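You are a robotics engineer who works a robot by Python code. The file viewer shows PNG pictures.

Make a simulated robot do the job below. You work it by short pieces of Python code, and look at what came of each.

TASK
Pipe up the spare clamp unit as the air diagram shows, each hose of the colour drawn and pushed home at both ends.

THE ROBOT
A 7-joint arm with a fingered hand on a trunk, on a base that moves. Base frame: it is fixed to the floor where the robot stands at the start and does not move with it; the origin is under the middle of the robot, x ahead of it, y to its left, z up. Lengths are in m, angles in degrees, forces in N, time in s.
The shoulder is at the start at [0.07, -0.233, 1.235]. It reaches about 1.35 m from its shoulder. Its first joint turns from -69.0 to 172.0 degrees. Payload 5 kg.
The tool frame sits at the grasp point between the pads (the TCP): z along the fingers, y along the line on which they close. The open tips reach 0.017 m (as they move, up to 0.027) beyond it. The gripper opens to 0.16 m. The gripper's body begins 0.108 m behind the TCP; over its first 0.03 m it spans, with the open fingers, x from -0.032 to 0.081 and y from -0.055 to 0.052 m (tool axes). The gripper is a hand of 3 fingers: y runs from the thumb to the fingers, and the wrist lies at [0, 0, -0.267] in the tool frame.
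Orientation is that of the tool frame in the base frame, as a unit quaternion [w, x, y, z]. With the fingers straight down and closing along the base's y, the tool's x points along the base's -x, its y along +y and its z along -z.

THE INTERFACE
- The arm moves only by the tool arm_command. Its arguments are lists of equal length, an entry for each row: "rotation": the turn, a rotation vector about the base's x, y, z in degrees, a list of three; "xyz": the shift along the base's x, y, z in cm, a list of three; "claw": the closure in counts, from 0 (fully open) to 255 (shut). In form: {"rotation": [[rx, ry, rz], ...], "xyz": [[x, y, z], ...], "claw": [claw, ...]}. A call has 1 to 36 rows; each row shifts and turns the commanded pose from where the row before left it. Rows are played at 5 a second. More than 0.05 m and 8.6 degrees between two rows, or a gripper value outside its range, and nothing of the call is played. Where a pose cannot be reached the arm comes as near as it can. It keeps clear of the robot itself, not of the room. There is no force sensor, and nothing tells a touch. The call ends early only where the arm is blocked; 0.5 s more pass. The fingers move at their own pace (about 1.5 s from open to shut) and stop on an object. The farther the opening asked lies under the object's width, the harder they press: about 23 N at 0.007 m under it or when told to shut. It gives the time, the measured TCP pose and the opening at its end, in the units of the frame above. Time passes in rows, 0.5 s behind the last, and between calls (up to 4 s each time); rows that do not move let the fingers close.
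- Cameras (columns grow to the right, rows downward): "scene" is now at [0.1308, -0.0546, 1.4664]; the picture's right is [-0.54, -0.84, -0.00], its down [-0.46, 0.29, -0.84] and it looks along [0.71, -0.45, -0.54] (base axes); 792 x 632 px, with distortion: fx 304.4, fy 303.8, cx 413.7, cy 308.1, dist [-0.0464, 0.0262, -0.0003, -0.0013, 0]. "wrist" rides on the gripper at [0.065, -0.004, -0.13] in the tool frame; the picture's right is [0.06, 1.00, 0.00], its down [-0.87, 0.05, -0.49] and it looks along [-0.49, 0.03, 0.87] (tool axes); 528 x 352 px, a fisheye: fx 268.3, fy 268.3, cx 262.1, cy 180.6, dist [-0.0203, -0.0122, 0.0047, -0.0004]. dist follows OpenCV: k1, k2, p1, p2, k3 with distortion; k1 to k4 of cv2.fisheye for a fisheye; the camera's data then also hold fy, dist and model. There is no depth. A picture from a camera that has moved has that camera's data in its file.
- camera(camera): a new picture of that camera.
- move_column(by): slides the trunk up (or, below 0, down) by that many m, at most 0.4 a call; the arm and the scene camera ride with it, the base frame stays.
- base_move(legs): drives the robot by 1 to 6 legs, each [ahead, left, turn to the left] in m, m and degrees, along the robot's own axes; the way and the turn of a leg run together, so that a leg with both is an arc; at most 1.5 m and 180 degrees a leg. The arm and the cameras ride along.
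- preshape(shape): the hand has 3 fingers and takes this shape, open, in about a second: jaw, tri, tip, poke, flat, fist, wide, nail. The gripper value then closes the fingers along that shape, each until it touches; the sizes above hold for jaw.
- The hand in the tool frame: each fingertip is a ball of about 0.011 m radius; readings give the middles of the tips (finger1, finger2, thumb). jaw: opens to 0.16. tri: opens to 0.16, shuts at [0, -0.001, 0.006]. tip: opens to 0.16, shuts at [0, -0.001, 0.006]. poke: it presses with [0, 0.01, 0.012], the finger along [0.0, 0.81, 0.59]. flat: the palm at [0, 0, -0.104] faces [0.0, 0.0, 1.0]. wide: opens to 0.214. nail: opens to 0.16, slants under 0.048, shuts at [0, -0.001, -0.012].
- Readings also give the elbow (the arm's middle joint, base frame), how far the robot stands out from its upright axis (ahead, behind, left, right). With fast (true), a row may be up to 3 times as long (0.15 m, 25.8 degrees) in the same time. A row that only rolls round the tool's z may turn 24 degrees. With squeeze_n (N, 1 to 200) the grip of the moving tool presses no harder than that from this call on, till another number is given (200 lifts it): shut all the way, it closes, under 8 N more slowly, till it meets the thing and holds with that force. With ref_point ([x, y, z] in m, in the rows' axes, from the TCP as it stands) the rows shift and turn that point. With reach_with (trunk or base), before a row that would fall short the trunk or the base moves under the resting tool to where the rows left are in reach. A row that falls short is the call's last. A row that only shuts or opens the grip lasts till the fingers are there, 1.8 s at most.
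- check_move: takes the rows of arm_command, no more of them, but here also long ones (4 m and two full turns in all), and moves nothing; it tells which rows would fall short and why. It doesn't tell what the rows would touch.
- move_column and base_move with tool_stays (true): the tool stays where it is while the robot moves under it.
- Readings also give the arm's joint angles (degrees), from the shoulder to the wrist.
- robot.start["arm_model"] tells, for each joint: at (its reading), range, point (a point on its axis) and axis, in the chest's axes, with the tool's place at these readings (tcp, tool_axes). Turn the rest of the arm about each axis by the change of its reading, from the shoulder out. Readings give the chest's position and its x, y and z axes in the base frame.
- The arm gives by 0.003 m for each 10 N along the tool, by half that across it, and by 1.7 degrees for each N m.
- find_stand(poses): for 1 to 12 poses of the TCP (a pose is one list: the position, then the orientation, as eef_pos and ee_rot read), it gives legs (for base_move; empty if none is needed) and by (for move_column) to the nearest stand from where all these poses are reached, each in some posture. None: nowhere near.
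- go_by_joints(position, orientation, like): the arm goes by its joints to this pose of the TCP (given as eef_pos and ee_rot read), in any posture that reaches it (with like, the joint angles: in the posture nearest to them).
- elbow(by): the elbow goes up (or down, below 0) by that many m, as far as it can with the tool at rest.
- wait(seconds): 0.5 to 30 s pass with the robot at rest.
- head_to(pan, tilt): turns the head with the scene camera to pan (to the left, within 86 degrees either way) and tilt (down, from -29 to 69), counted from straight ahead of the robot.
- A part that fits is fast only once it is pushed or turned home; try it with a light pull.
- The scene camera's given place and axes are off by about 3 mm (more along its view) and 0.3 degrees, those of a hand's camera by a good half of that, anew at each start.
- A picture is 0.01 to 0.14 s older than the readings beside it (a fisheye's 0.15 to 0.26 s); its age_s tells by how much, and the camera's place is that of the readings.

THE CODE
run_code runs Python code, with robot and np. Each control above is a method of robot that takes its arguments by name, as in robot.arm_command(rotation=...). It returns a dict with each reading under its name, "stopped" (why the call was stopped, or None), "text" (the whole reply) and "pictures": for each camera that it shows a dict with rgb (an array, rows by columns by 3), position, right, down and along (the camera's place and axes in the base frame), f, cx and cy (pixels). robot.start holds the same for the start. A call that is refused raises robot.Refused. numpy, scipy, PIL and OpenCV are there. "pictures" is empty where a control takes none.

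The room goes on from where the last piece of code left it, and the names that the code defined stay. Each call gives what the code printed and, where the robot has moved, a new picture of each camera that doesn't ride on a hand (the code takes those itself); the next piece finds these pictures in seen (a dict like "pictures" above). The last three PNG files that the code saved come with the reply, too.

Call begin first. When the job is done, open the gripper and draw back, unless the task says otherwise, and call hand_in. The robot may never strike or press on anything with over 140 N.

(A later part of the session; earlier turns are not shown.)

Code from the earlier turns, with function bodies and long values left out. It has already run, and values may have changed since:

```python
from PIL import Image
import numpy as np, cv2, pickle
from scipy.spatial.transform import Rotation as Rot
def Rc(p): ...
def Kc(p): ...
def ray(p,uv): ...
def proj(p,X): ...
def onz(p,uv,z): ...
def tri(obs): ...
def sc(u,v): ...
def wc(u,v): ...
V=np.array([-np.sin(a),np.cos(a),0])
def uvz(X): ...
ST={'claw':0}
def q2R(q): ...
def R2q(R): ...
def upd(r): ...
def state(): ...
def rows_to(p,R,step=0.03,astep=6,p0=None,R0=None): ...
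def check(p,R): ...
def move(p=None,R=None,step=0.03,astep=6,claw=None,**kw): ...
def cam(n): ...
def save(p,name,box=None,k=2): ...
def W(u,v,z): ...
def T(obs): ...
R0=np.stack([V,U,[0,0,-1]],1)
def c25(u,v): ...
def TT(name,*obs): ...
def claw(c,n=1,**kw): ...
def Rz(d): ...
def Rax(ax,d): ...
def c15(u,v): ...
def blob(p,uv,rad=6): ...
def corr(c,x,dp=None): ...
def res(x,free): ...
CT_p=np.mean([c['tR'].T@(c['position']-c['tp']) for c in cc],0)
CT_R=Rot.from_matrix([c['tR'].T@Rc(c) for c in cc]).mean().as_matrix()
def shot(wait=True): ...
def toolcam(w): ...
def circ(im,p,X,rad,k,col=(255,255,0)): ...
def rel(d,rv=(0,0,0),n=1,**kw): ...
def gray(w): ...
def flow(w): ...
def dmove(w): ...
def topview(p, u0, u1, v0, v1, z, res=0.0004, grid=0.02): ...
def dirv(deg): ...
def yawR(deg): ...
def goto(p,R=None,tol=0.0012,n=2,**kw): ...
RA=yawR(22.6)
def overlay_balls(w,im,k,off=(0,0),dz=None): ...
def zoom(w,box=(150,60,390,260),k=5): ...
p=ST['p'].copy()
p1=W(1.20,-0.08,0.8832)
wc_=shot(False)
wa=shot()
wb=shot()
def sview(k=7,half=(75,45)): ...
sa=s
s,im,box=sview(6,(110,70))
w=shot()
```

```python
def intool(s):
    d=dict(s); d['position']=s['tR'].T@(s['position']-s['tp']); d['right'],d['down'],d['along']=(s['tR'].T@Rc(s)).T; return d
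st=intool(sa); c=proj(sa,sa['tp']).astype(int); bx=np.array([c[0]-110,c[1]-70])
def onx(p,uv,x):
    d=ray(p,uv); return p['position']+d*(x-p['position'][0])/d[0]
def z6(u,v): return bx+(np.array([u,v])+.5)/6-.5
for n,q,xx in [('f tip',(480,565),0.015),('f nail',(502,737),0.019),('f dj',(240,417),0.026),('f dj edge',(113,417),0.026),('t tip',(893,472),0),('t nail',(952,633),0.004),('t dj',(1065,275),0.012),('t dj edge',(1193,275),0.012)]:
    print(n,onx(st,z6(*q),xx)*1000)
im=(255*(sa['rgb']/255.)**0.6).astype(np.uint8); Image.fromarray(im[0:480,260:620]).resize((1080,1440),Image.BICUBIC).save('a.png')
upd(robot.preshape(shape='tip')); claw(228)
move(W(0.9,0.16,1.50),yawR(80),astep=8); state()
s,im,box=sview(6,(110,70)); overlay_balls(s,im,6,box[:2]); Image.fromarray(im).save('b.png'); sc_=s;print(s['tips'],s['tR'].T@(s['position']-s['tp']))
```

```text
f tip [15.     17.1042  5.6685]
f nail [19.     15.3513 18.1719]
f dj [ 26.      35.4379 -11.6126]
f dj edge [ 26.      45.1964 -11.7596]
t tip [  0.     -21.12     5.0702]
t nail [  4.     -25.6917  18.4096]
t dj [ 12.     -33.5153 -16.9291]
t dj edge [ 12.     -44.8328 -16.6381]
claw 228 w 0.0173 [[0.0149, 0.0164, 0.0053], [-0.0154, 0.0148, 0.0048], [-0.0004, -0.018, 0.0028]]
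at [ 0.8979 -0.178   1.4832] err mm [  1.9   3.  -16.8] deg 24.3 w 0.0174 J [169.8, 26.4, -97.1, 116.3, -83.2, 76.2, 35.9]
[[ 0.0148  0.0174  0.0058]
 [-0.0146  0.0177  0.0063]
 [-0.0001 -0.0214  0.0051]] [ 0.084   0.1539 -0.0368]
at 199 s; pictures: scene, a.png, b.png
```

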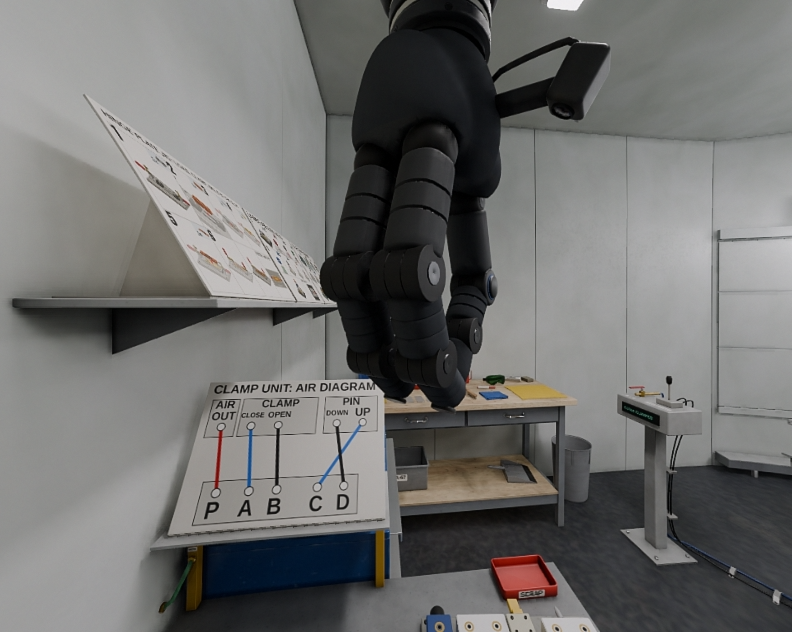

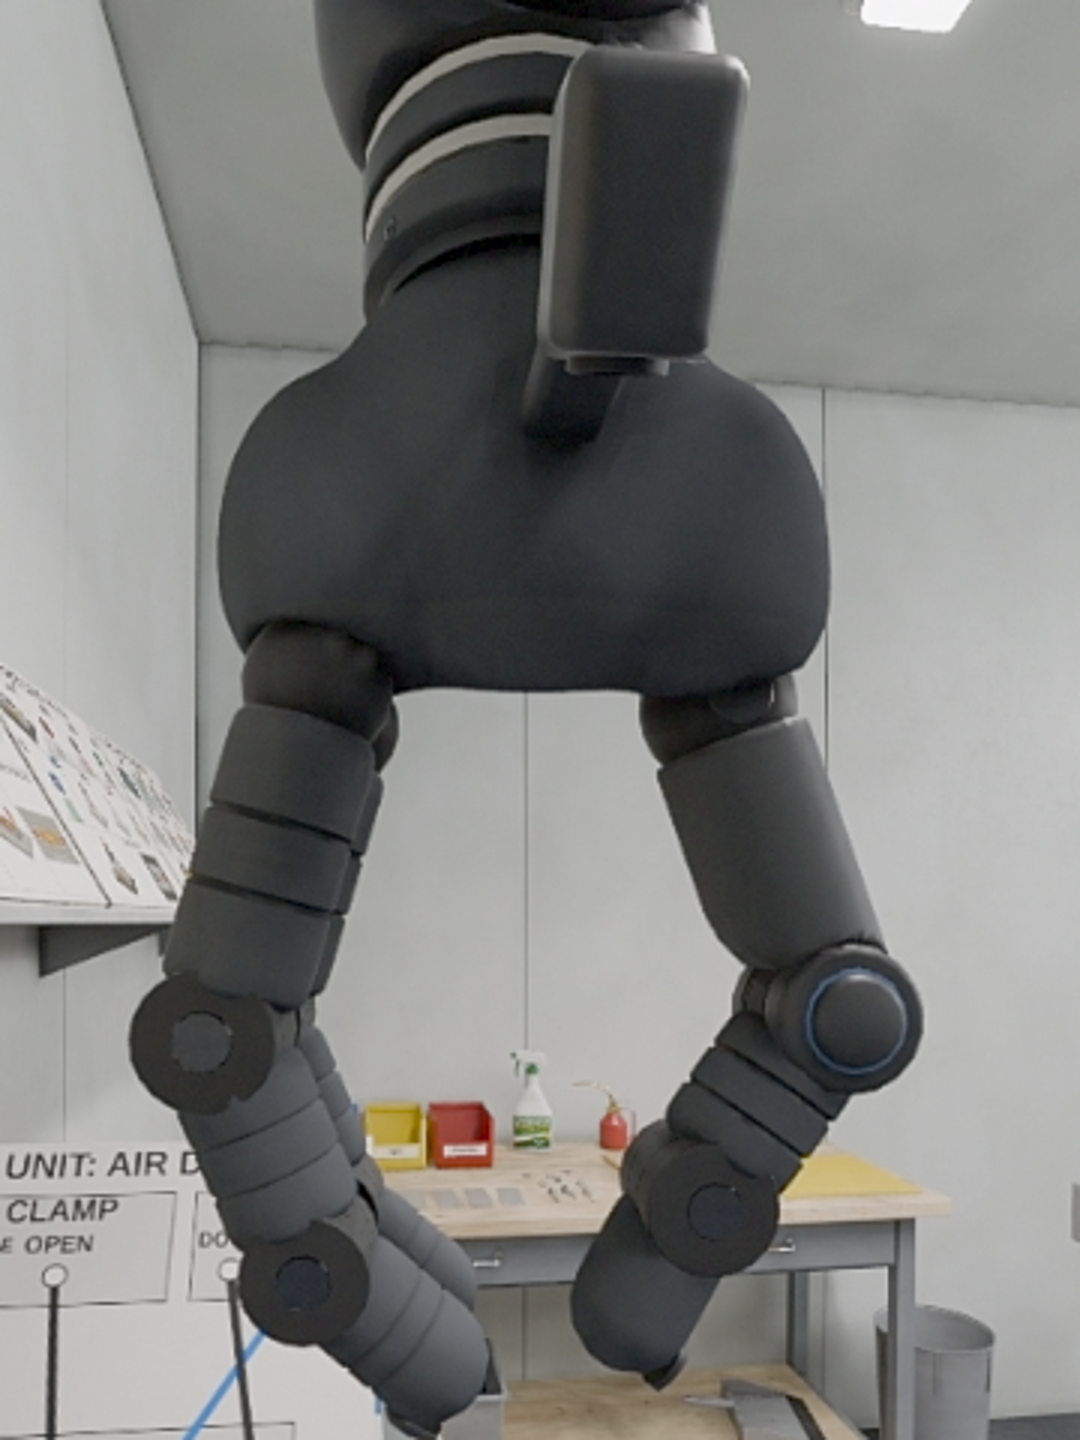

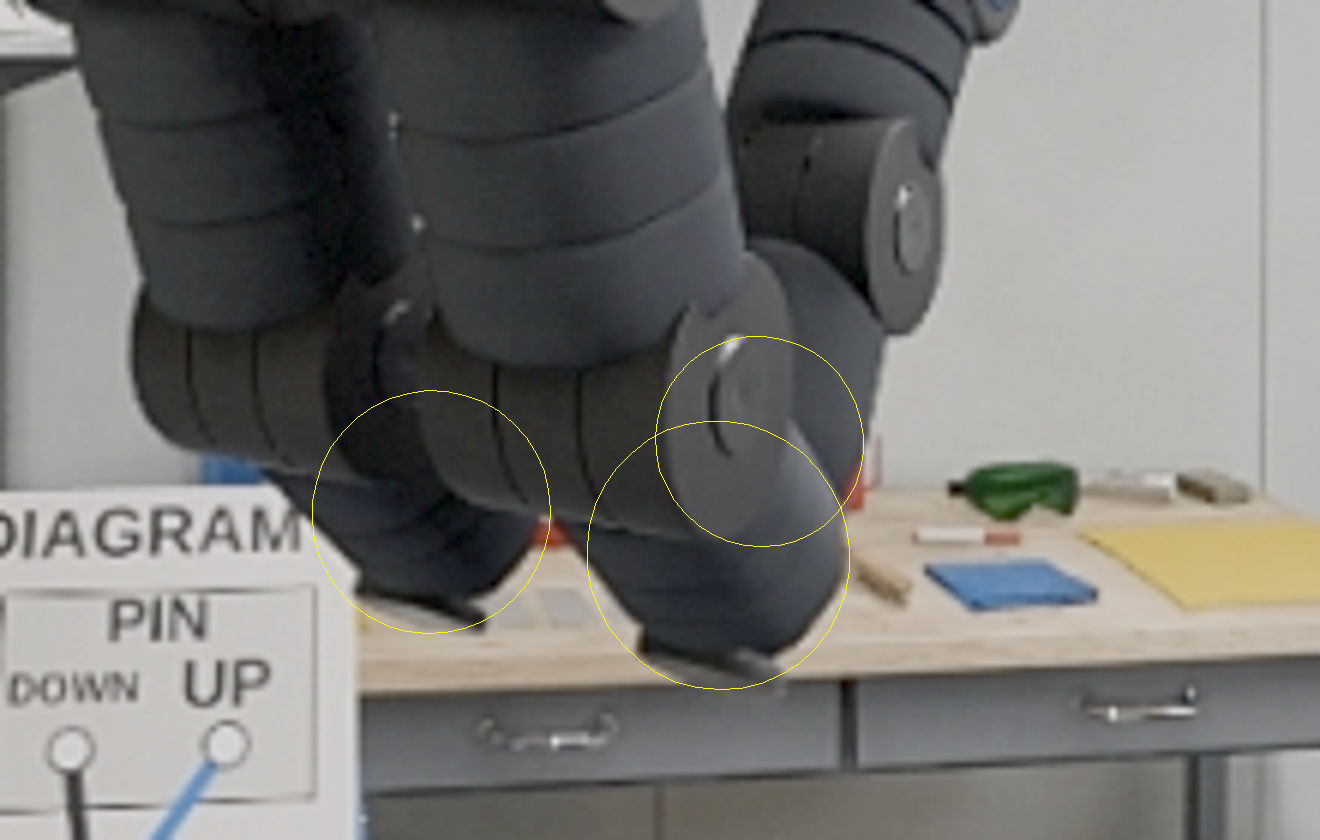

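```python
def z3(u,v): return np.array([260,0])+(np.array([u,v])+.5)/3-.5
for n,q,xx in [('f mj',(203,1042),0.027),('edge',(131,1042),0.027),('t mj',(855,1022),0.014),('edge',(922,1022),0.014),('f base',(318,680),0.015),('t base',(720,700),0.0),('palm L',(220,560),0),('palm R',(828,580),0)]:
    print(n,onx(st,z3(*q),xx)*1000)
move(W(0.9,0.10,1.35),R0,astep=8)
move(W(0.95,0.0,1.1),R0,step=0.04)
robot.head_to(pan=0,tilt=45)
def sph(c,r,n=80):
    i=np.arange(n)+.5; ph=np.arccos(1-2*i/n); th=np.pi*(1+5**.5)*i
    return np.array(c)+r*np.c_[np.cos(th)*np.sin(ph),np.sin(th)*np.sin(ph),np.cos(ph)]
def disc(c,r,h):
    t=np.linspace(0,2*np.pi,24,endpoint=False)
    return np.vstack([np.array(c)+np.c_[np.full(24,s*h),r*np.cos(t),r*np.sin(t)] for s in (-1,0,1)])
def handparts(a=15.3):
    d=a-17.5; P={}
    for nm,x in (('f1',15),('f2',-15)):
        P[nm+'tip']=sph((x,16.7+d,5.8),10,400); P[nm+'nail']=np.array([[x+s*5.5,14.8+d,18.3] for s in (-1,1)])
        P[nm+'dj']=disc((x,35+d,-11.6),10,11); P[nm+'mj']=disc((x,50.5+d*.6,-47),11,12); P[nm+'b']=sph((x,36,-103),12.5)
    P['ttip']=sph((0,-18.3-d,5),10.5,400); P['tnail']=np.array([[s*5.5,-23-d,18.4] for s in (-1,1)])
    P['tdj']=disc((0,-31.5-d,-17),11.3,12); P['tmj']=disc((0,-55-d*.6,-49),11.5,14); P['tb']=sph((0,-35,-103),14)
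    P['palm']=np.array([[x,y,z] for x in (-32,32) for y in (-45,45) for z in (-112,-150)])
    P['wrist']=np.vstack([sph((0,0,-200),36),sph((0,0,-267),52)]); P['cam']=np.array([[x,y,z] for x in (55,95) for y in (-18,10) for z in (-122,-170)])
    return {k:v/1000 for k,v in P.items()}
def pinchframe(phi,f='f2',a=15.3):
    # returns pinch centre and rows e (plug heading), l, n (up) in tool frame
    d=a-17.5
    F=np.array([-15 if f=='f2' else 15,16.7+d,5.8])/1000; T_=np.array([0,-18.3-d,5])/1000
    l=(F-T_)/np.linalg.norm(F-T_); b=np.array([0,0,-1.]); b-=l*(b@l); b/=np.linalg.norm(b)
    e0=np.cross(l,b); e0*=np.sign(e0[0])*(1 if f=='f2' else -1)
    c,s=np.cos(np.radians(phi)),np.sin(np.radians(phi))
    return (F+T_)/2, c*e0-s*b, l, s*e0+c*b
for f in ('f2','f1'):
  for phi in (0,20,30,40,45,50,55,60,65):
    c,e,l,n=pinchframe(phi,f); H=handparts()
    print(f,phi,{k:round(((v-c)@n).min()*1000,1) for k,v in H.items() if ((v-c)@n).min()<0.015})
```

```text
f mj [ 27.      50.0822 -49.1822]
edge [ 27.      60.9919 -49.2645]
t mj [ 14.     -57.3773 -49.6627]
edge [ 14.     -69.3297 -49.4951]
f base [  15.       33.7619 -107.6713]
t base [   0.      -38.6853 -108.3649]
palm L [   0.       53.3242 -133.7951]
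palm R [   0.      -59.6618 -131.2466]
at [ 0.8745 -0.2393  1.3486] err mm [ 0.5 -2.5 -1.4] deg 0.4 w 0.0174 J [153.2, 29.2, -91.8, 127.4, -73.7, 61.2, 107.9]
at [ 0.8823 -0.3483  1.1002] err mm [-1.6 -0.1  0.2] deg 0.3 w 0.0173 J [132.1, 21.3, -102.8, 132.7, -64.6, 30.6, 115.1]
f2 0 {'f1tip': np.float64(-10.3), 'f1nail': np.float64(-12.9), 'f1dj': np.float64(7.4), 'f2tip': np.float64(-10.0), 'f2nail': np.float64(-12.6), 'f2dj': np.float64(7.7), 'ttip': np.float64(-10.5), 'tnail': np.float64(-13.6), 'tdj': np.float64(10.3)}
f2 20 {'f1tip': np.float64(-1.1), 'f1nail': np.float64(-4.8), 'f2tip': np.float64(-10.0), 'f2nail': np.float64(-13.7), 'f2dj': np.float64(6.7), 'ttip': np.float64(-10.5), 'tnail': np.float64(-15.0), 'tdj': np.float64(4.1)}
f2 30 {'f1tip': np.float64(3.2), 'f1nail': np.float64(-0.5), 'f2tip': np.float64(-10.0), 'f2nail': np.float64(-13.7), 'f2dj': np.float64(5.6), 'ttip': np.float64(-10.5), 'tnail': np.float64(-15.1), 'tdj': np.float64(0.5)}
f2 40 {'f1tip': np.float64(7.1), 'f1nail': np.float64(3.8), 'f2tip': np.float64(-10.0), 'f2nail': np.float64(-13.3), 'f2dj': np.float64(4.4), 'ttip': np.float64(-10.5), 'tnail': np.float64(-14.8), 'tdj': np.float64(-3.2), 'tmj': np.float64(12.7)}
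f2 45 {'f1tip': np.float64(8.8), 'f1nail': np.float64(5.9), 'f2tip': np.float64(-10.0), 'f2nail': np.float64(-12.9), 'f2dj': np.float64(3.6), 'ttip': np.float64(-10.5), 'tnail': np.float64(-14.5), 'tdj': np.float64(-5.0), 'tmj': np.float64(8.2)}
f2 50 {'f1tip': np.float64(10.5), 'f1nail': np.float64(8.0), 'f2tip': np.float64(-9.9), 'f2nail': np.float64(-12.4), 'f2dj': np.float64(2.8), 'ttip': np.float64(-10.4), 'tnail': np.float64(-14.0), 'tdj': np.float64(-6.9), 'tmj': np.float64(3.6)}
f2 55 {'f1tip': np.float64(11.9), 'f1nail': np.float64(10.0), 'f2tip': np.float64(-10.0), 'f2nail': np.float64(-11.9), 'f2dj': np.float64(1.9), 'ttip': np.float64(-10.5), 'tnail': np.float64(-13.4), 'tdj': np.float64(-8.8), 'tmj': np.float64(-1.1)}
f2 60 {'f1tip': np.float64(13.2), 'f1nail': np.float64(11.9), 'f2tip': np.float64(-10.0), 'f2nail': np.float64(-11.2), 'f2dj': np.float64(1.1), 'ttip': np.float64(-10.5), 'tnail': np.float64(-12.8), 'tdj': np.float64(-10.6), 'tmj': np.float64(-5.8)}
f2 65 {'f1tip': np.float64(14.3), 'f1nail': np.float64(13.8), 'f2tip': np.float64(-9.9), 'f2nail': np.float64(-10.5), 'f2dj': np.float64(0.0), 'ttip': np.float64(-10.4), 'tnail': np.float64(-12.0), 'tdj': np.float64(-12.4), 'tmj': np.float64(-10.6), 'palm': np.float64(11.7)}
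f1 0 {'f1tip': np.float64(-10.0), 'f1nail': np.float64(-12.6), 'f1dj': np.float64(7.7), 'f2tip': np.float64(-10.3), 'f2nail': np.float64(-12.9), 'f2dj': np.float64(7.4), 'ttip': np.float64(-10.5), 'tnail': np.float64(-13.6), 'tdj': np.float64(10.3)}
f1 20 {'f1tip': np.float64(-10.0), 'f1nail': np.float64(-13.7), 'f1dj': np.float64(6.7), 'f2tip': np.float64(-1.0), 'f2nail': np.float64(-4.8), 'ttip': np.float64(-10.5), 'tnail': np.float64(-15.0), 'tdj': np.float64(4.1)}
f1 30 {'f1tip': np.float64(-10.0), 'f1nail': np.float64(-13.7), 'f1dj': np.float64(5.6), 'f2tip': np.float64(3.2), 'f2nail': np.float64(-0.5), 'ttip': np.float64(-10.5), 'tnail': np.float64(-15.1), 'tdj': np.float64(0.5)}
f1 40 {'f1tip': np.float64(-10.0), 'f1nail': np.float64(-13.3), 'f1dj': np.float64(4.4), 'f2tip': np.float64(7.1), 'f2nail': np.float64(3.8), 'ttip': np.float64(-10.5), 'tnail': np.float64(-14.8), 'tdj': np.float64(-3.2), 'tmj': np.float64(12.7)}
f1 45 {'f1tip': np.float64(-9.9), 'f1nail': np.float64(-12.9), 'f1dj': np.float64(3.6), 'f2tip': np.float64(8.9), 'f2nail': np.float64(5.9), 'ttip': np.float64(-10.4), 'tnail': np.float64(-14.5), 'tdj': np.float64(-5.0), 'tmj': np.float64(8.2)}
f1 50 {'f1tip': np.float64(-10.0), 'f1nail': np.float64(-12.4), 'f1dj': np.float64(2.8), 'f2tip': np.float64(10.4), 'f2nail': np.float64(8.0), 'ttip': np.float64(-10.5), 'tnail': np.float64(-14.0), 'tdj': np.float64(-6.9), 'tmj': np.float64(3.6)}
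f1 55 {'f1tip': np.float64(-10.0), 'f1nail': np.float64(-11.9), 'f1dj': np.float64(1.9), 'f2tip': np.float64(11.9), 'f2nail': np.float64(10.0), 'ttip': np.float64(-10.5), 'tnail': np.float64(-13.4), 'tdj': np.float64(-8.8), 'tmj': np.float64(-1.1), 'cam': np.float64(2.8)}
f1 60 {'f1tip': np.float64(-10.0), 'f1nail': np.float64(-11.2), 'f1dj': np.float64(1.1), 'f2tip': np.float64(13.2), 'f2nail': np.float64(11.9), 'ttip': np.float64(-10.5), 'tnail': np.float64(-12.8), 'tdj': np.float64(-10.6), 'tmj': np.float64(-5.8), 'cam': np.float64(-10.6)}
f1 65 {'f1tip': np.float64(-10.0), 'f1nail': np.float64(-10.5), 'f1dj': np.float64(0.0), 'f2tip': np.float64(14.3), 'f2nail': np.float64(13.8), 'ttip': np.float64(-10.5), 'tnail': np.float64(-12.0), 'tdj': np.float64(-12.4), 'tmj': np.float64(-10.6), 'palm': np.float64(11.7), 'cam': np.float64(-24.0)}
at 204 s; pictures: scene
```

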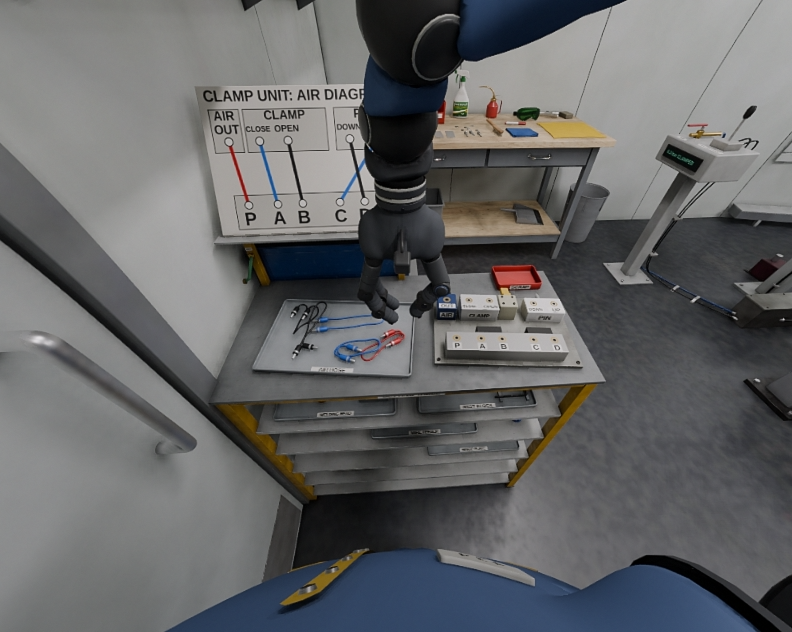

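```python
AM=robot.start['arm_model']
def fk(J,r=None):
    r=r or ST['r']
    pts_=np.array(AM['point'],float); ax=np.array(AM['axis'],float); tcp=np.array(AM['tcp'],float); ta=np.array(AM['tool_axes'],float)
    for i in range(7):
        Ri=Rot.from_rotvec(ax[i]/np.linalg.norm(ax[i])*np.radians(J[i]-AM['at'][i])).as_matrix(); o=pts_[i].copy()
        pts_[i+1:]=(pts_[i+1:]-o)@Ri.T+o; ax[i+1:]=ax[i+1:]@Ri.T; tcp=Ri@(tcp-o)+o; ta=ta@Ri.T
    C=np.array(r['chest axes']).T; cp=np.array(r['chest position'])
    return pts_@C.T+cp, C@tcp+cp, C@ta.T
state(); P_,t_,R_=fk(ST['r']['joint angles']); print(t_-ST['p'],np.degrees(Rot.from_matrix(R_@ST['R'].T).magnitude()),P_[3]-ST['r']['elbow'])
a2=np.radians(-21.5+4.4); U2=np.array([np.cos(a2),np.sin(a2),0]); V2=np.array([-np.sin(a2),np.cos(a2),0])
def t2(X): X=np.array(X); return np.stack([X@U2,X@V2,X[...,2]],-1)
sh=t2(W(0.949,-0.275,1.067)); fr=t2(W(0.502,-0.021,0.86)); print(sh,fr,t2(W(1.388,-0.238,1)),t2(W(1.3645,0.043,1)),t2(W(1.39,0.058,0)),t2(W(1.306,1.02,0)))
BOX={'shelf':(t2,[sh[0],sh[1]-0.2,1.045],[1.4,sh[1],1.075]),'card':(t2,[sh[0],sh[1]-0.2,1.07],[1.4,sh[1]-0.03,1.2]),'card2':(t2,[sh[0],sh[1]-0.2,1.2],[1.4,sh[1]-0.09,1.34]),
'post':(t2,[sh[0],sh[1]-0.13,0.86],[sh[0]+0.04,sh[1]-0.08,1.06]),
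'wall':(t2,[1.365,-2,0],[2,2,3]),'handle':(t2,[1.30,0.05,0.95],[1.4,0.22,1.25]),'table':(t2,[fr[0],fr[1]-0.41,0],[1.4,fr[1],0.862]),
'manifold':(uvz,[0.588,-0.117,0.86],[0.862,-0.063,0.908]),'blocks':(uvz,[0.558,-0.27,0.86],[0.878,-0.183,0.918])}
def boxd(X,r=0):
    out={}
    for k,(f,lo,hi) in BOX.items():
        Y=f(np.atleast_2d(X)); d=np.linalg.norm(np.maximum(np.maximum(np.array(lo)-Y,Y-np.array(hi)),0),axis=1)-r
        out[k]=float(d.min())
    return out
def armclear(J=None,thr=0.06):
    P_,t_,R_=fk(J if J is not None else ST['r']['joint angles'])
    s=np.linspace(0,1,10)[:,None]
    X=np.vstack([P_[2]+(P_[3]-P_[2])*s,P_[3]+(P_[4]-P_[3])*s,P_[4]+(P_[5]-P_[4])*s[::3]]); rr=np.r_[np.full(10,0.085),np.linspace(0.07,0.058,10),np.full(4,0.055)]
    return {k:round(v,3) for k,v in boxd(X,rr).items() if v<thr}
def handclear(p,R,thr=0.03):
    H=handparts(); out={}
    for nm,v in H.items():
        for k,d in boxd(p+v@R.T).items():
            if d<thr and d<out.get(k,(9,))[0]: out[k]=(round(d,3),nm)
    return out
def pinchpose(X,head,phi,f='f2',roll=0):
    # TCP pose that puts the pinch centre at X with the hand heading 'head' (deg), lean phi
    c,e,l,n=pinchframe(phi,f)
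    E=dirv(head); N=np.array([0,0,1.])
    R=np.stack([E,np.cross(N,E),N],1)@np.stack([e,np.cross(n,e),n],1).T
    R=Rax(E,roll)@R
    return X-R@c,R
p,R=pinchpose(W(1.186,-0.097,0.93),-10,55)
print(uvz(p),uvz(R.T)); print(handclear(p-[0,0,0.053],R)); print(check(p,R)); print(armclear())
```

```text
[0.0058 0.0032 0.0022] 0.2576844204673098 [0.0034 0.0021 0.0023]
[ 0.9251 -0.347   1.067 ] [ 0.4989 -0.0595  0.86  ] [ 1.3657 -0.3438  1.    ] [ 1.3638 -0.0618  1.    ] [ 1.3904 -0.0488  0.    ] [1.3804 0.9168 0.    ]
[ 1.1862 -0.0943  0.9389] [[ 0.5919  0.3424  0.7296]
 [ 0.0757 -0.9249  0.3726]
 [ 0.8024 -0.1653 -0.5734]]
{'table': (0.002, 'tnail')}
every row is in reach
fingertips at the last pose, as now bent (base frame): [[1.08, -0.539, 0.953], [1.06, -0.542, 0.931], [1.08, -0.505, 0.928]]
{}
at 204 s; pictures: scene
```

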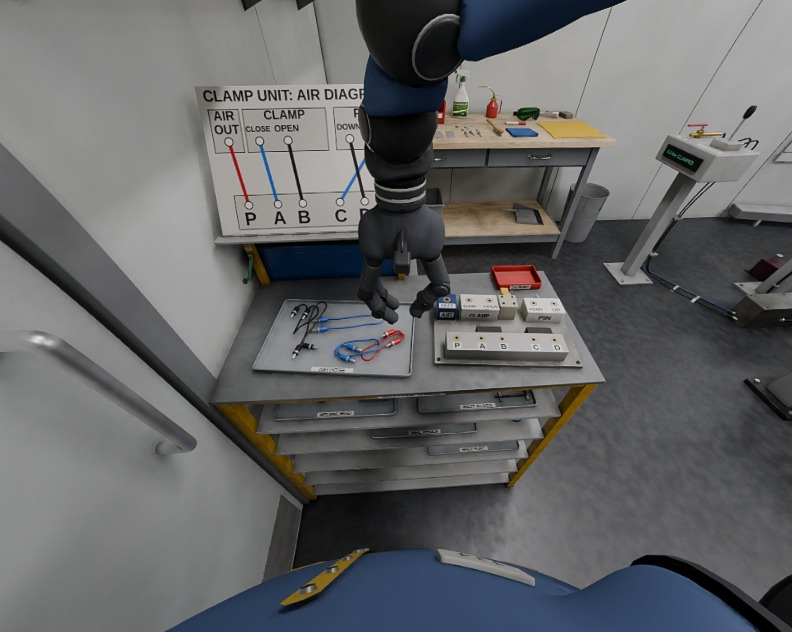

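```python
def slerpR(Ra,Rb,t): return Rot.from_rotvec(Rot.from_matrix(Rb@Ra.T).as_rotvec()*t).as_matrix()@Ra
def smove(p,R,parts=3,**kw):
    p0=ST['p'].copy(); Ra=ST['R'].copy()
    for i in range(1,parts+1):
        t=i/parts; r=move(p0+(p-p0)*t,slerpR(Ra,R,t),**kw); ac=armclear()
        if ac: print('  arm near',ac)
        if r.get('stopped') or (ac and min(ac.values())<0.01): print('HALT'); return False
    return True
smove(p+[0,0,0.06],R,parts=4,astep=8)
smove(p,R,parts=1)
w=shot(); save(w,'a.png',k=2.5)
print(ST['r']['text'])
```

```text
at [ 0.9283 -0.3915  1.0765] err mm [-0.6  0.6  1.3] deg 0.5 w 0.0173 J [123.4, 25.1, -101.3, 129.9, -56.8, 23.8, 130.4]
at [ 0.9779 -0.4343  1.0486] err mm [ 2.3  1.3 -1.1] deg 0.1 w 0.0173 J [113.8, 27.7, -99.7, 128.6, -48.3, 13.2, 145.1]
at [ 1.0228 -0.4782  1.0241] err mm [ 0.4  0.8 -0.2] deg 0.2 w 0.0173 J [104.4, 28.6, -99.2, 128.5, -38.9, -2.0, 157.2]
at [ 1.0662 -0.5247  0.9994] err mm [-2.9 -2.2  0.5] deg 0.2 w 0.0173 J [94.4, 26.8, -98.6, 128.0, -29.9, -20.0, 166.3]
at [ 1.0715 -0.5232  0.9367] err mm [ 2.4 -0.7 -2.2] deg 0.2 w 0.0173 J [88.8, 26.4, -101.6, 126.6, -25.8, -23.3, 159.2]
time: 211.1
eef_pos: [1.0717, -0.5235, 0.9365]
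ee_rot: [0.232, 0.886, -0.048, 0.398]
gripper_width: 0.0173
shape: tip
fingertips: [[0.0148, 0.0174, 0.0058], [-0.0146, 0.0177, 0.0063], [-0.0001, -0.0214, 0.0051]]
joint angles: [88.8, 26.4, -101.6, 126.6, -25.8, -23.2, 159.2]
elbow: [0.4082, -0.2886, 1.2194]
trunk travel left (down, up): [-0.625, 0.315]
robot x, y, heading: [1.0335, 0.1096, -110.4]
stands out: [0.673, 0.28, 0.285, 0.535]
chest position: [1.0299, 0.1054, 1.2362]
chest axes: [[-0.3464, -0.9381, -0.0045], [0.9381, -0.3464, 0.0026], [-0.004, -0.0033, 1.0]]
head pan, tilt: [-0.1, 44.9]
at 211 s; pictures: scene, a.png
```

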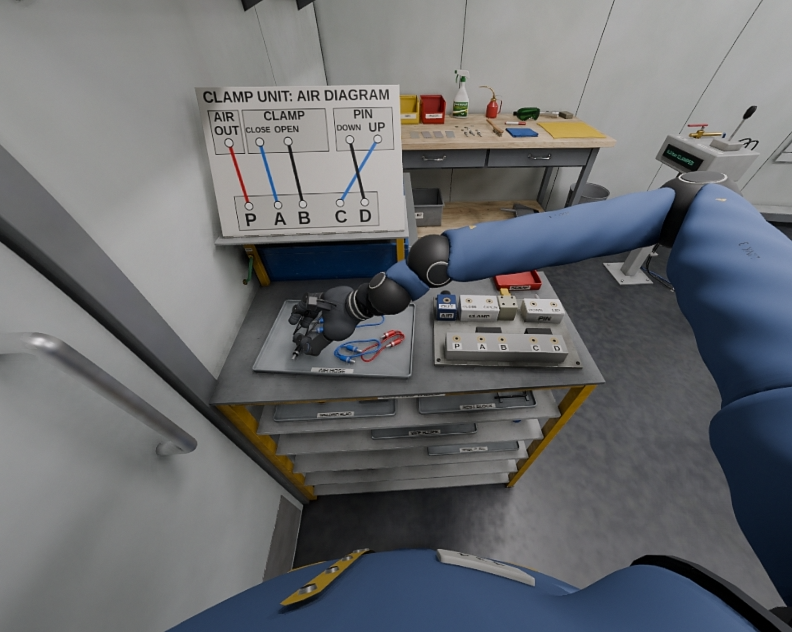

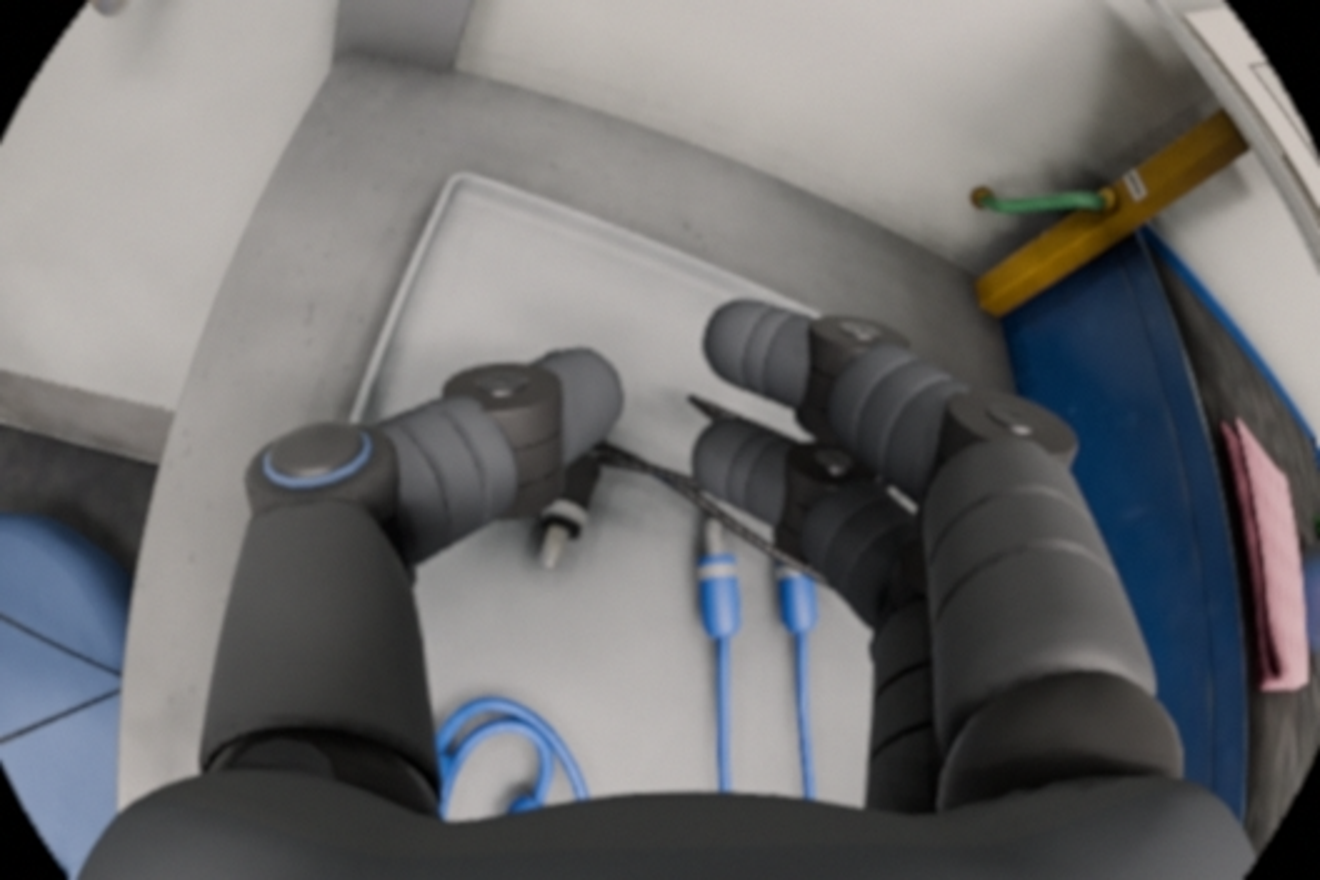

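```python
def plugpts(F,e):
    e=e/np.linalg.norm(e); a=np.cross(e,[0.13,0.31,0.94]); a/=np.linalg.norm(a); b=np.cross(e,a)
    t=np.linspace(0,2*np.pi,32); ring=lambda s,r: F-e*s/1000+r/1000*(np.outer(np.cos(t),a)+np.outer(np.sin(t),b))
    return {'pin':np.vstack([ring(-13,2.3),ring(0,2.5)]),'body':np.vstack([ring(0,6.5),ring(22,6.5),ring(24.5,5.3),ring(26,3)]),'band':np.vstack([ring(2.5,7),ring(6.5,7)])}
def draw_plug(im,p,F,e,k,off,col=(0,255,0)):
    for v in plugpts(F,e).values():
        q=((proj(p,v)-off+.5)*k-.5); h=cv2.convexHull(np.round(q).astype(np.int32)); cv2.polylines(im,[h],True,col,1)
def camtool(w):
    # tool pose implied by this picture's camera pose
    R=Rc(w)@CT_R.T; return w['position']-R@CT_p,R
BX=(170,90,370,260)
def bright(im,g=0.75): return (255*(im/255.)**g).astype(np.uint8)
def expect(w,head,phi,s=0.017,rev=False,zax=0.8705,k=6,box=BX):
    tp,tR=camtool(w); c,e,l,n=pinchframe(phi); X=tp+tR@c; X[2]=zax; E=dirv(head)*(-1 if rev else 1)
    im=bright(zoom(w,box,k)); draw_plug(im,w,X+E*s,E,k,box[:2]); print('pinch over',uvz(tp+tR@c)); return im
claw(222)
p,R=pinchpose(W(1.187,-0.0962,0.895),-9,55,roll=0)
goto(p,R,step=0.015)
w=shot(); Image.fromarray(expect(w,-9,55,0.011,True)).save('a.png')
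Image.fromarray(topview(w,1.14,1.24,-0.14,-0.05,0.8705,0.00012,0.01)).save('b.png')
```

```text
claw 222 w 0.0206 [[0.0154, 0.0201, 0.0055], [-0.0148, 0.0205, 0.0061], [0.0, -0.0224, 0.0052]]
at [ 1.068  -0.5209  0.9047] err mm [-2.3  1.2  0.8] deg 0.3 w 0.0211 J [85.5, 27.1, -102.8, 125.5, -23.0, -23.0, 154.1]
at [ 1.0721 -0.5222  0.9052] err mm [ 1.8 -0.1  1.3] deg 0.2 w 0.0212 J [87.3, 26.5, -103.1, 125.5, -23.6, -22.2, 155.8]
at [ 1.0696 -0.5211  0.9031] err mm [-0.7  1.  -0.8] deg 0.3 w 0.0212 J [87.1, 26.7, -103.1, 125.6, -23.5, -22.7, 155.9]
pinch over [ 1.1885 -0.0966  0.8945]
at 215 s; pictures: scene, a.png, b.png
```

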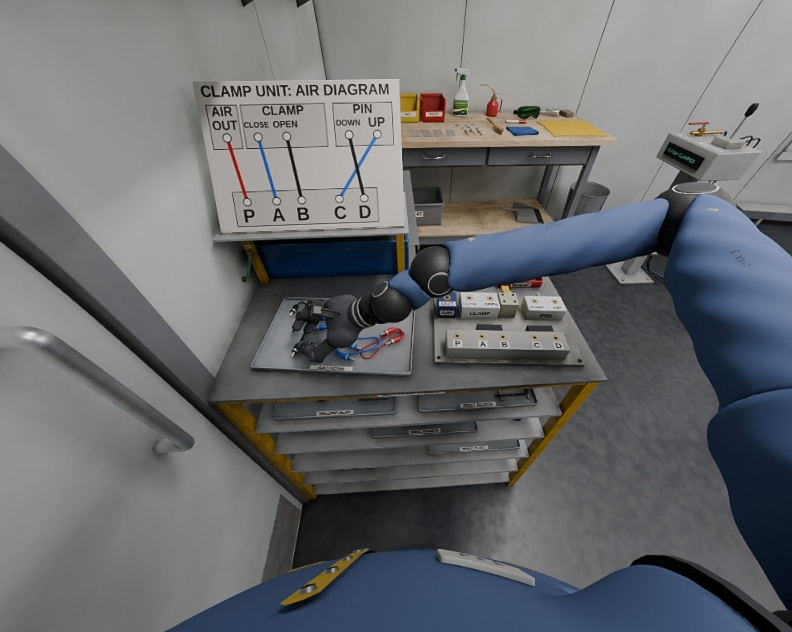

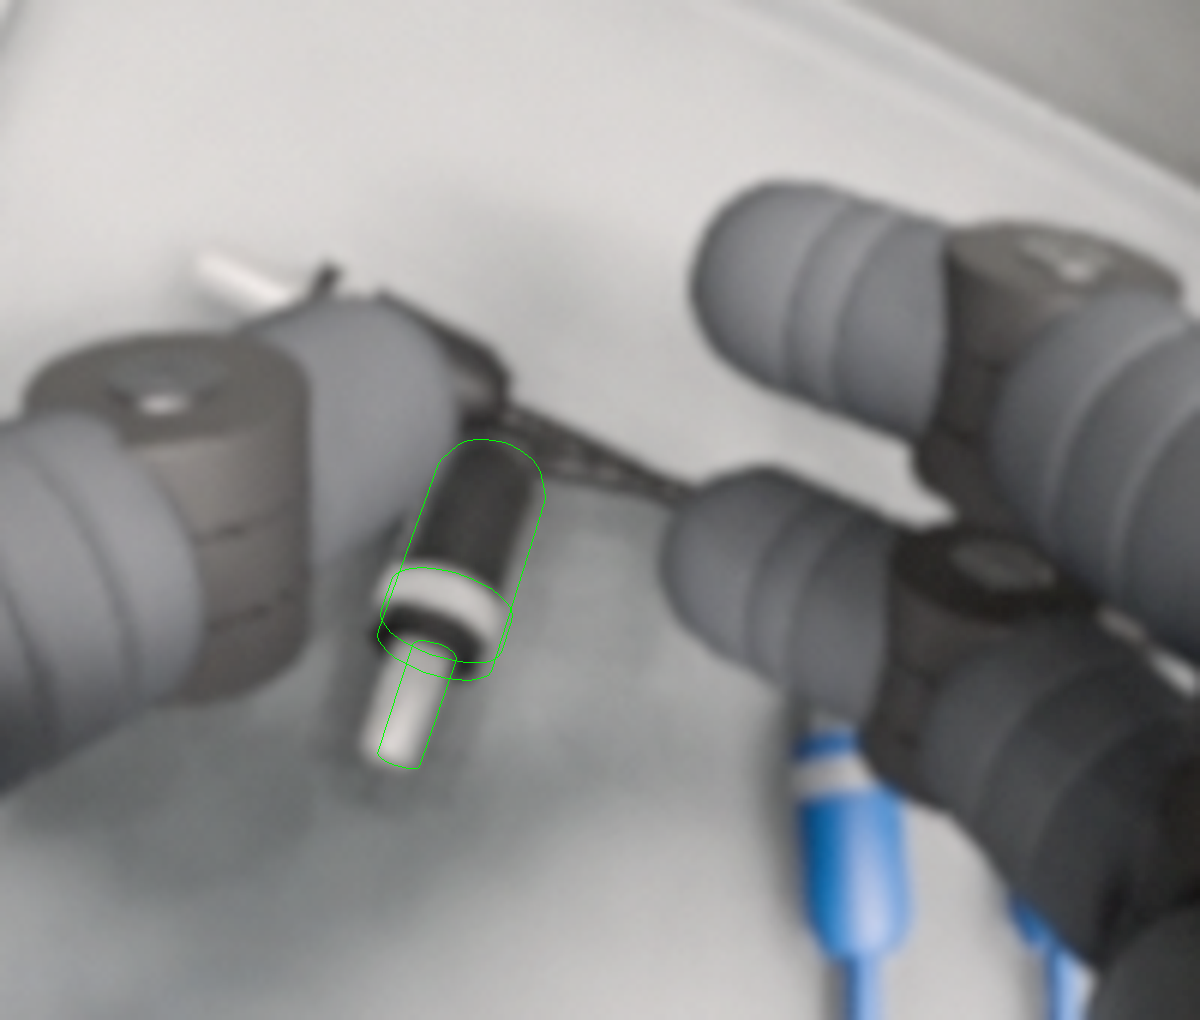

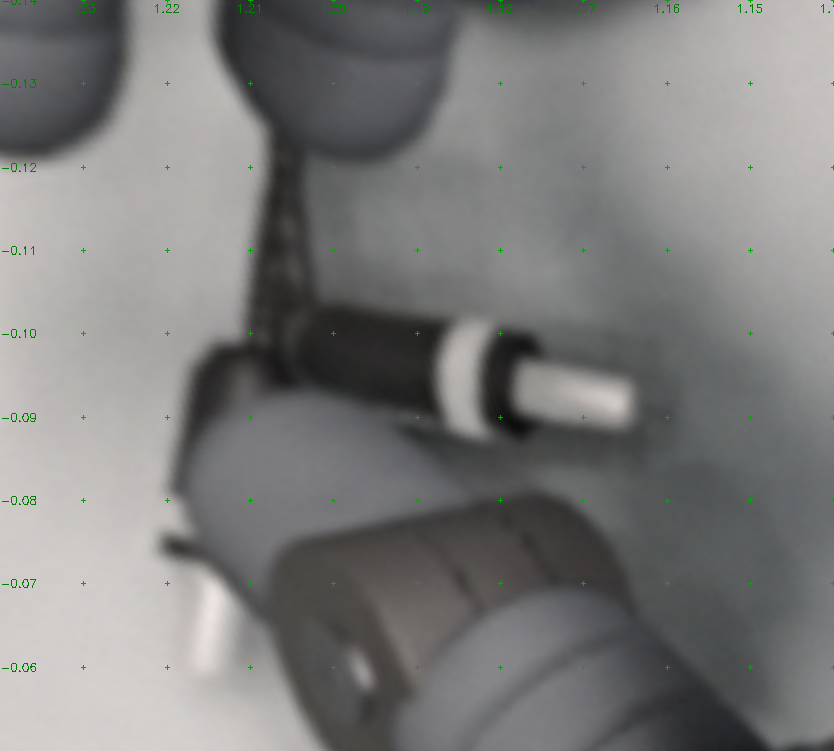

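```python
claw(227)
c,e,l,n=pinchframe(55)
def pz(): return uvz(ST['p']+ST['R']@c)
rel(V*0.0007+[0,0,-0.010],n=3)
w=shot(False); ims=[bright(zoom(w,BX,3))]
for i in range(4):
    rel([0,0,-0.002]); w=shot(False); tp,tR=camtool(w); print(pz(),uvz(tp+tR@c),w['tips'][1:].ravel())
ims.append(bright(zoom(w,BX,3)))
Image.fromarray(np.hstack(ims)).save('a.png')
```

```text
claw 227 w 0.0177 [[0.0146, 0.0193, 0.0056], [-0.0147, 0.0176, 0.0067], [0.0001, -0.0199, 0.0037]]
[ 1.1867 -0.0951  0.882 ] [ 1.1884 -0.0952  0.8829] [-0.0147  0.0184  0.0074  0.0007 -0.0209  0.0046]
[ 1.1869 -0.0958  0.8819] [ 1.1874 -0.0949  0.8808] [-0.0147  0.0184  0.0074  0.0007 -0.0209  0.0046]
[ 1.1878 -0.0952  0.8819] [ 1.1878 -0.0962  0.8799] [-0.0147  0.0184  0.0074  0.0007 -0.0209  0.0046]
[ 1.1868 -0.0948  0.8792] [ 1.1879 -0.0953  0.8803] [-0.0147  0.0184  0.0074 -0.0001 -0.0201  0.0046]
at 220 s; pictures: scene, a.png
```

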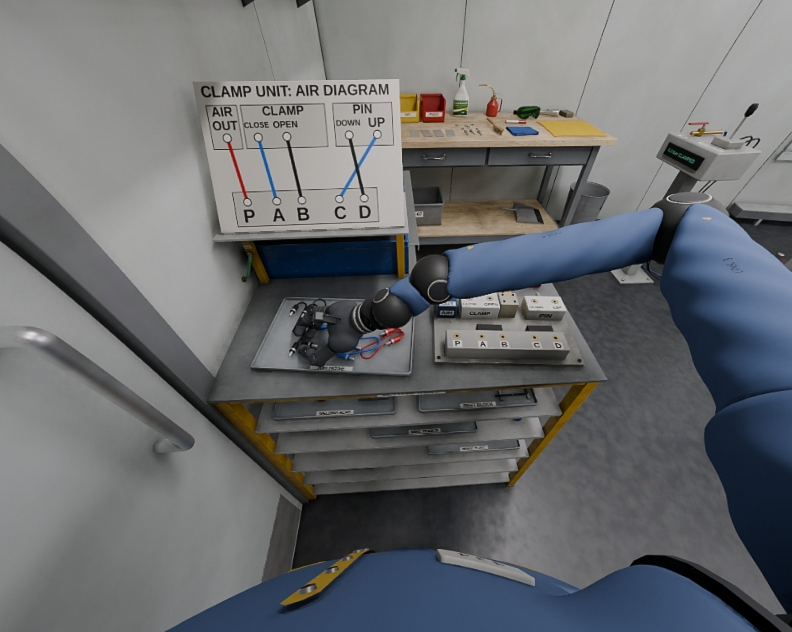

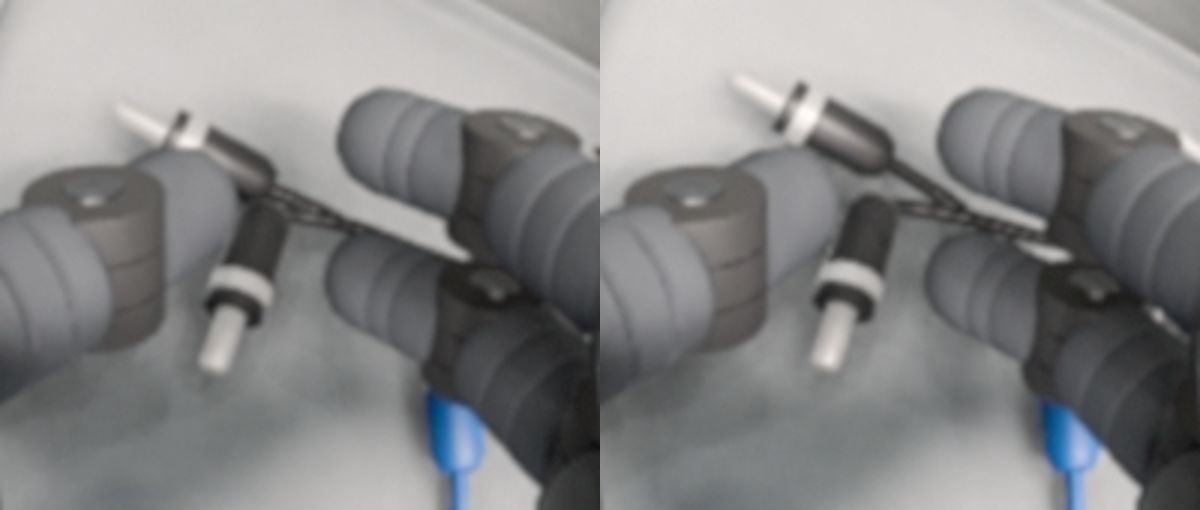

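```python
ims=[]
claw(255,n=3,squeeze_n=8); w=shot(); ims.append(bright(zoom(w,BX,3))); print(pz())
rel([0,0,0.012],n=3); w=shot(); ims.append(bright(zoom(w,BX,3))); print(pz(),ST['w'],w['tips'])
Image.fromarray(np.hstack(ims)).save('a.png')
```

```text
claw 255 w 0.0015 [[0.0142, 0.0062, 0.0049], [-0.0157, 0.0112, 0.0065], [0.0002, -0.0119, 0.0039]]
[ 1.1868 -0.0969  0.8784]
[ 1.1869 -0.0942  0.889 ] 0.0001 [[ 0.0152  0.0039  0.0045]
 [-0.0154  0.005   0.0049]
 [ 0.0002 -0.0077  0.0024]]
at 224 s; pictures: scene, a.png
```

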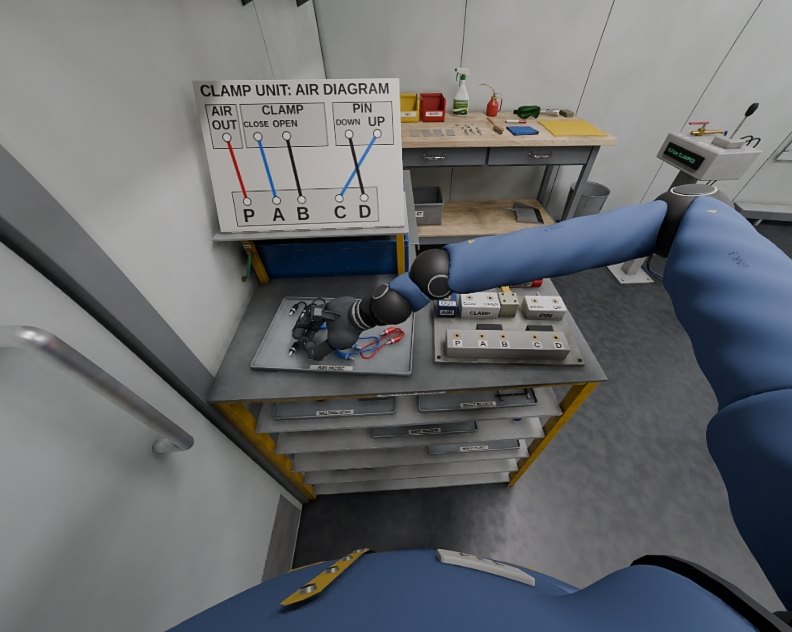

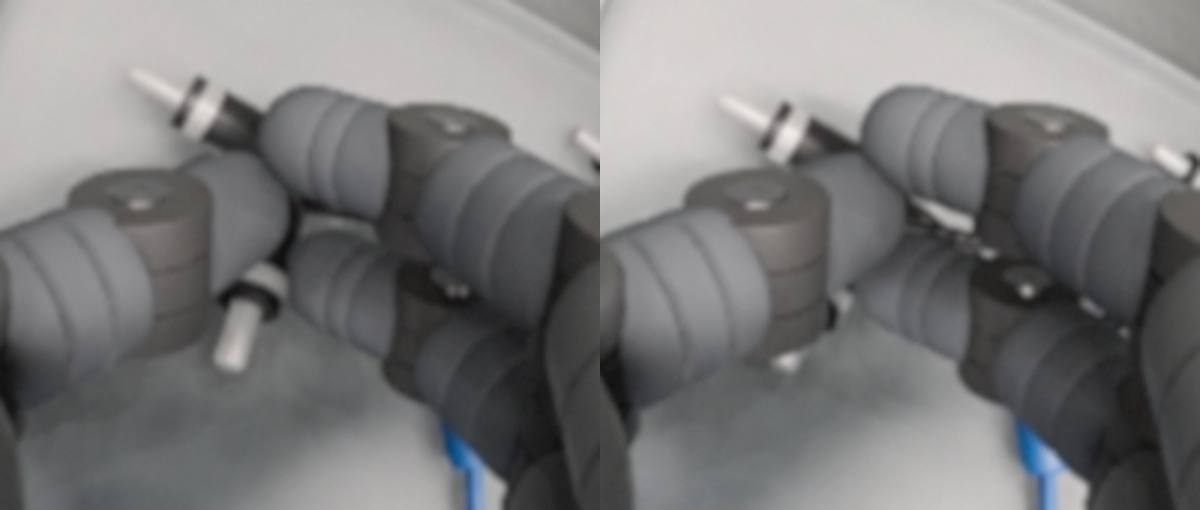

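```python
claw(222); rel([0,0,0.06],n=3); claw(60)
w=shot(); save(w,'c.png',k=2)
def footprint(im,p,R,u1,v0,res,a=17,hmax=0.016,zf=0.865):
    for nm,v in handparts(a).items():
        X=uvz(p+v@R.T); m=X[:,2]<zf+hmax
        if m.sum()<2: continue
        q=np.c_[(u1-X[m,0])/res,(X[m,1]-v0)/res]; h=cv2.convexHull(np.round(q).astype(np.int32)); cv2.polylines(im,[h],True,(255,120,0),1)
        cv2.putText(im,'%.0f'%((X[:,2].min()-zf)*1000),tuple(np.round(q.mean(0)).astype(int)),0,0.45,(200,0,200),1)
im=topview(w,1.04,1.28,-0.22,0.0,0.871,0.00022,0.02)
for roll in (-3,0,3):
    p,R=pinchpose(W(1.187,-0.0962,0.8765),-9,63,roll=roll)
    print(roll,{k:round(((p+v@R.T)[:,2].min()-0.865)*1000,1) for k,v in handparts().items() if k in('f2tip','f2nail','ttip','tnail','tdj','tmj','f2dj','palm','tb')})
footprint(im,p,R,1.28,-0.22,0.00022)
Image.fromarray(im).save('a.png')
```

```text
claw 222 w 0.0204 [[0.0156, 0.0209, 0.0053], [-0.0145, 0.0214, 0.0066], [0.0005, -0.0223, 0.0049]]
claw 60 w 0.122 [[0.0148, 0.0721, 0.0062], [-0.0153, 0.0718, 0.0054], [-0.0001, -0.0734, 0.005]]
-3 {'f2tip': np.float64(2.4), 'f2nail': np.float64(1.6), 'f2dj': np.float64(13.6), 'ttip': np.float64(0.1), 'tnail': np.float64(-1.8), 'tdj': np.float64(-1.8), 'tmj': np.float64(0.1), 'tb': np.float64(37.2), 'palm': np.float64(25.9)}
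0 {'f2tip': np.float64(1.5), 'f2nail': np.float64(0.7), 'f2dj': np.float64(12.0), 'ttip': np.float64(1.1), 'tnail': np.float64(-0.8), 'tdj': np.float64(-0.2), 'tmj': np.float64(2.8), 'tb': np.float64(39.1), 'palm': np.float64(27.5)}
3 {'f2tip': np.float64(0.6), 'f2nail': np.float64(-0.2), 'f2dj': np.float64(10.3), 'ttip': np.float64(1.9), 'tnail': np.float64(0.1), 'tdj': np.float64(1.4), 'tmj': np.float64(5.6), 'tb': np.float64(40.8), 'palm': np.float64(29.2)}
at 228 s; pictures: scene, c.png, a.png
```

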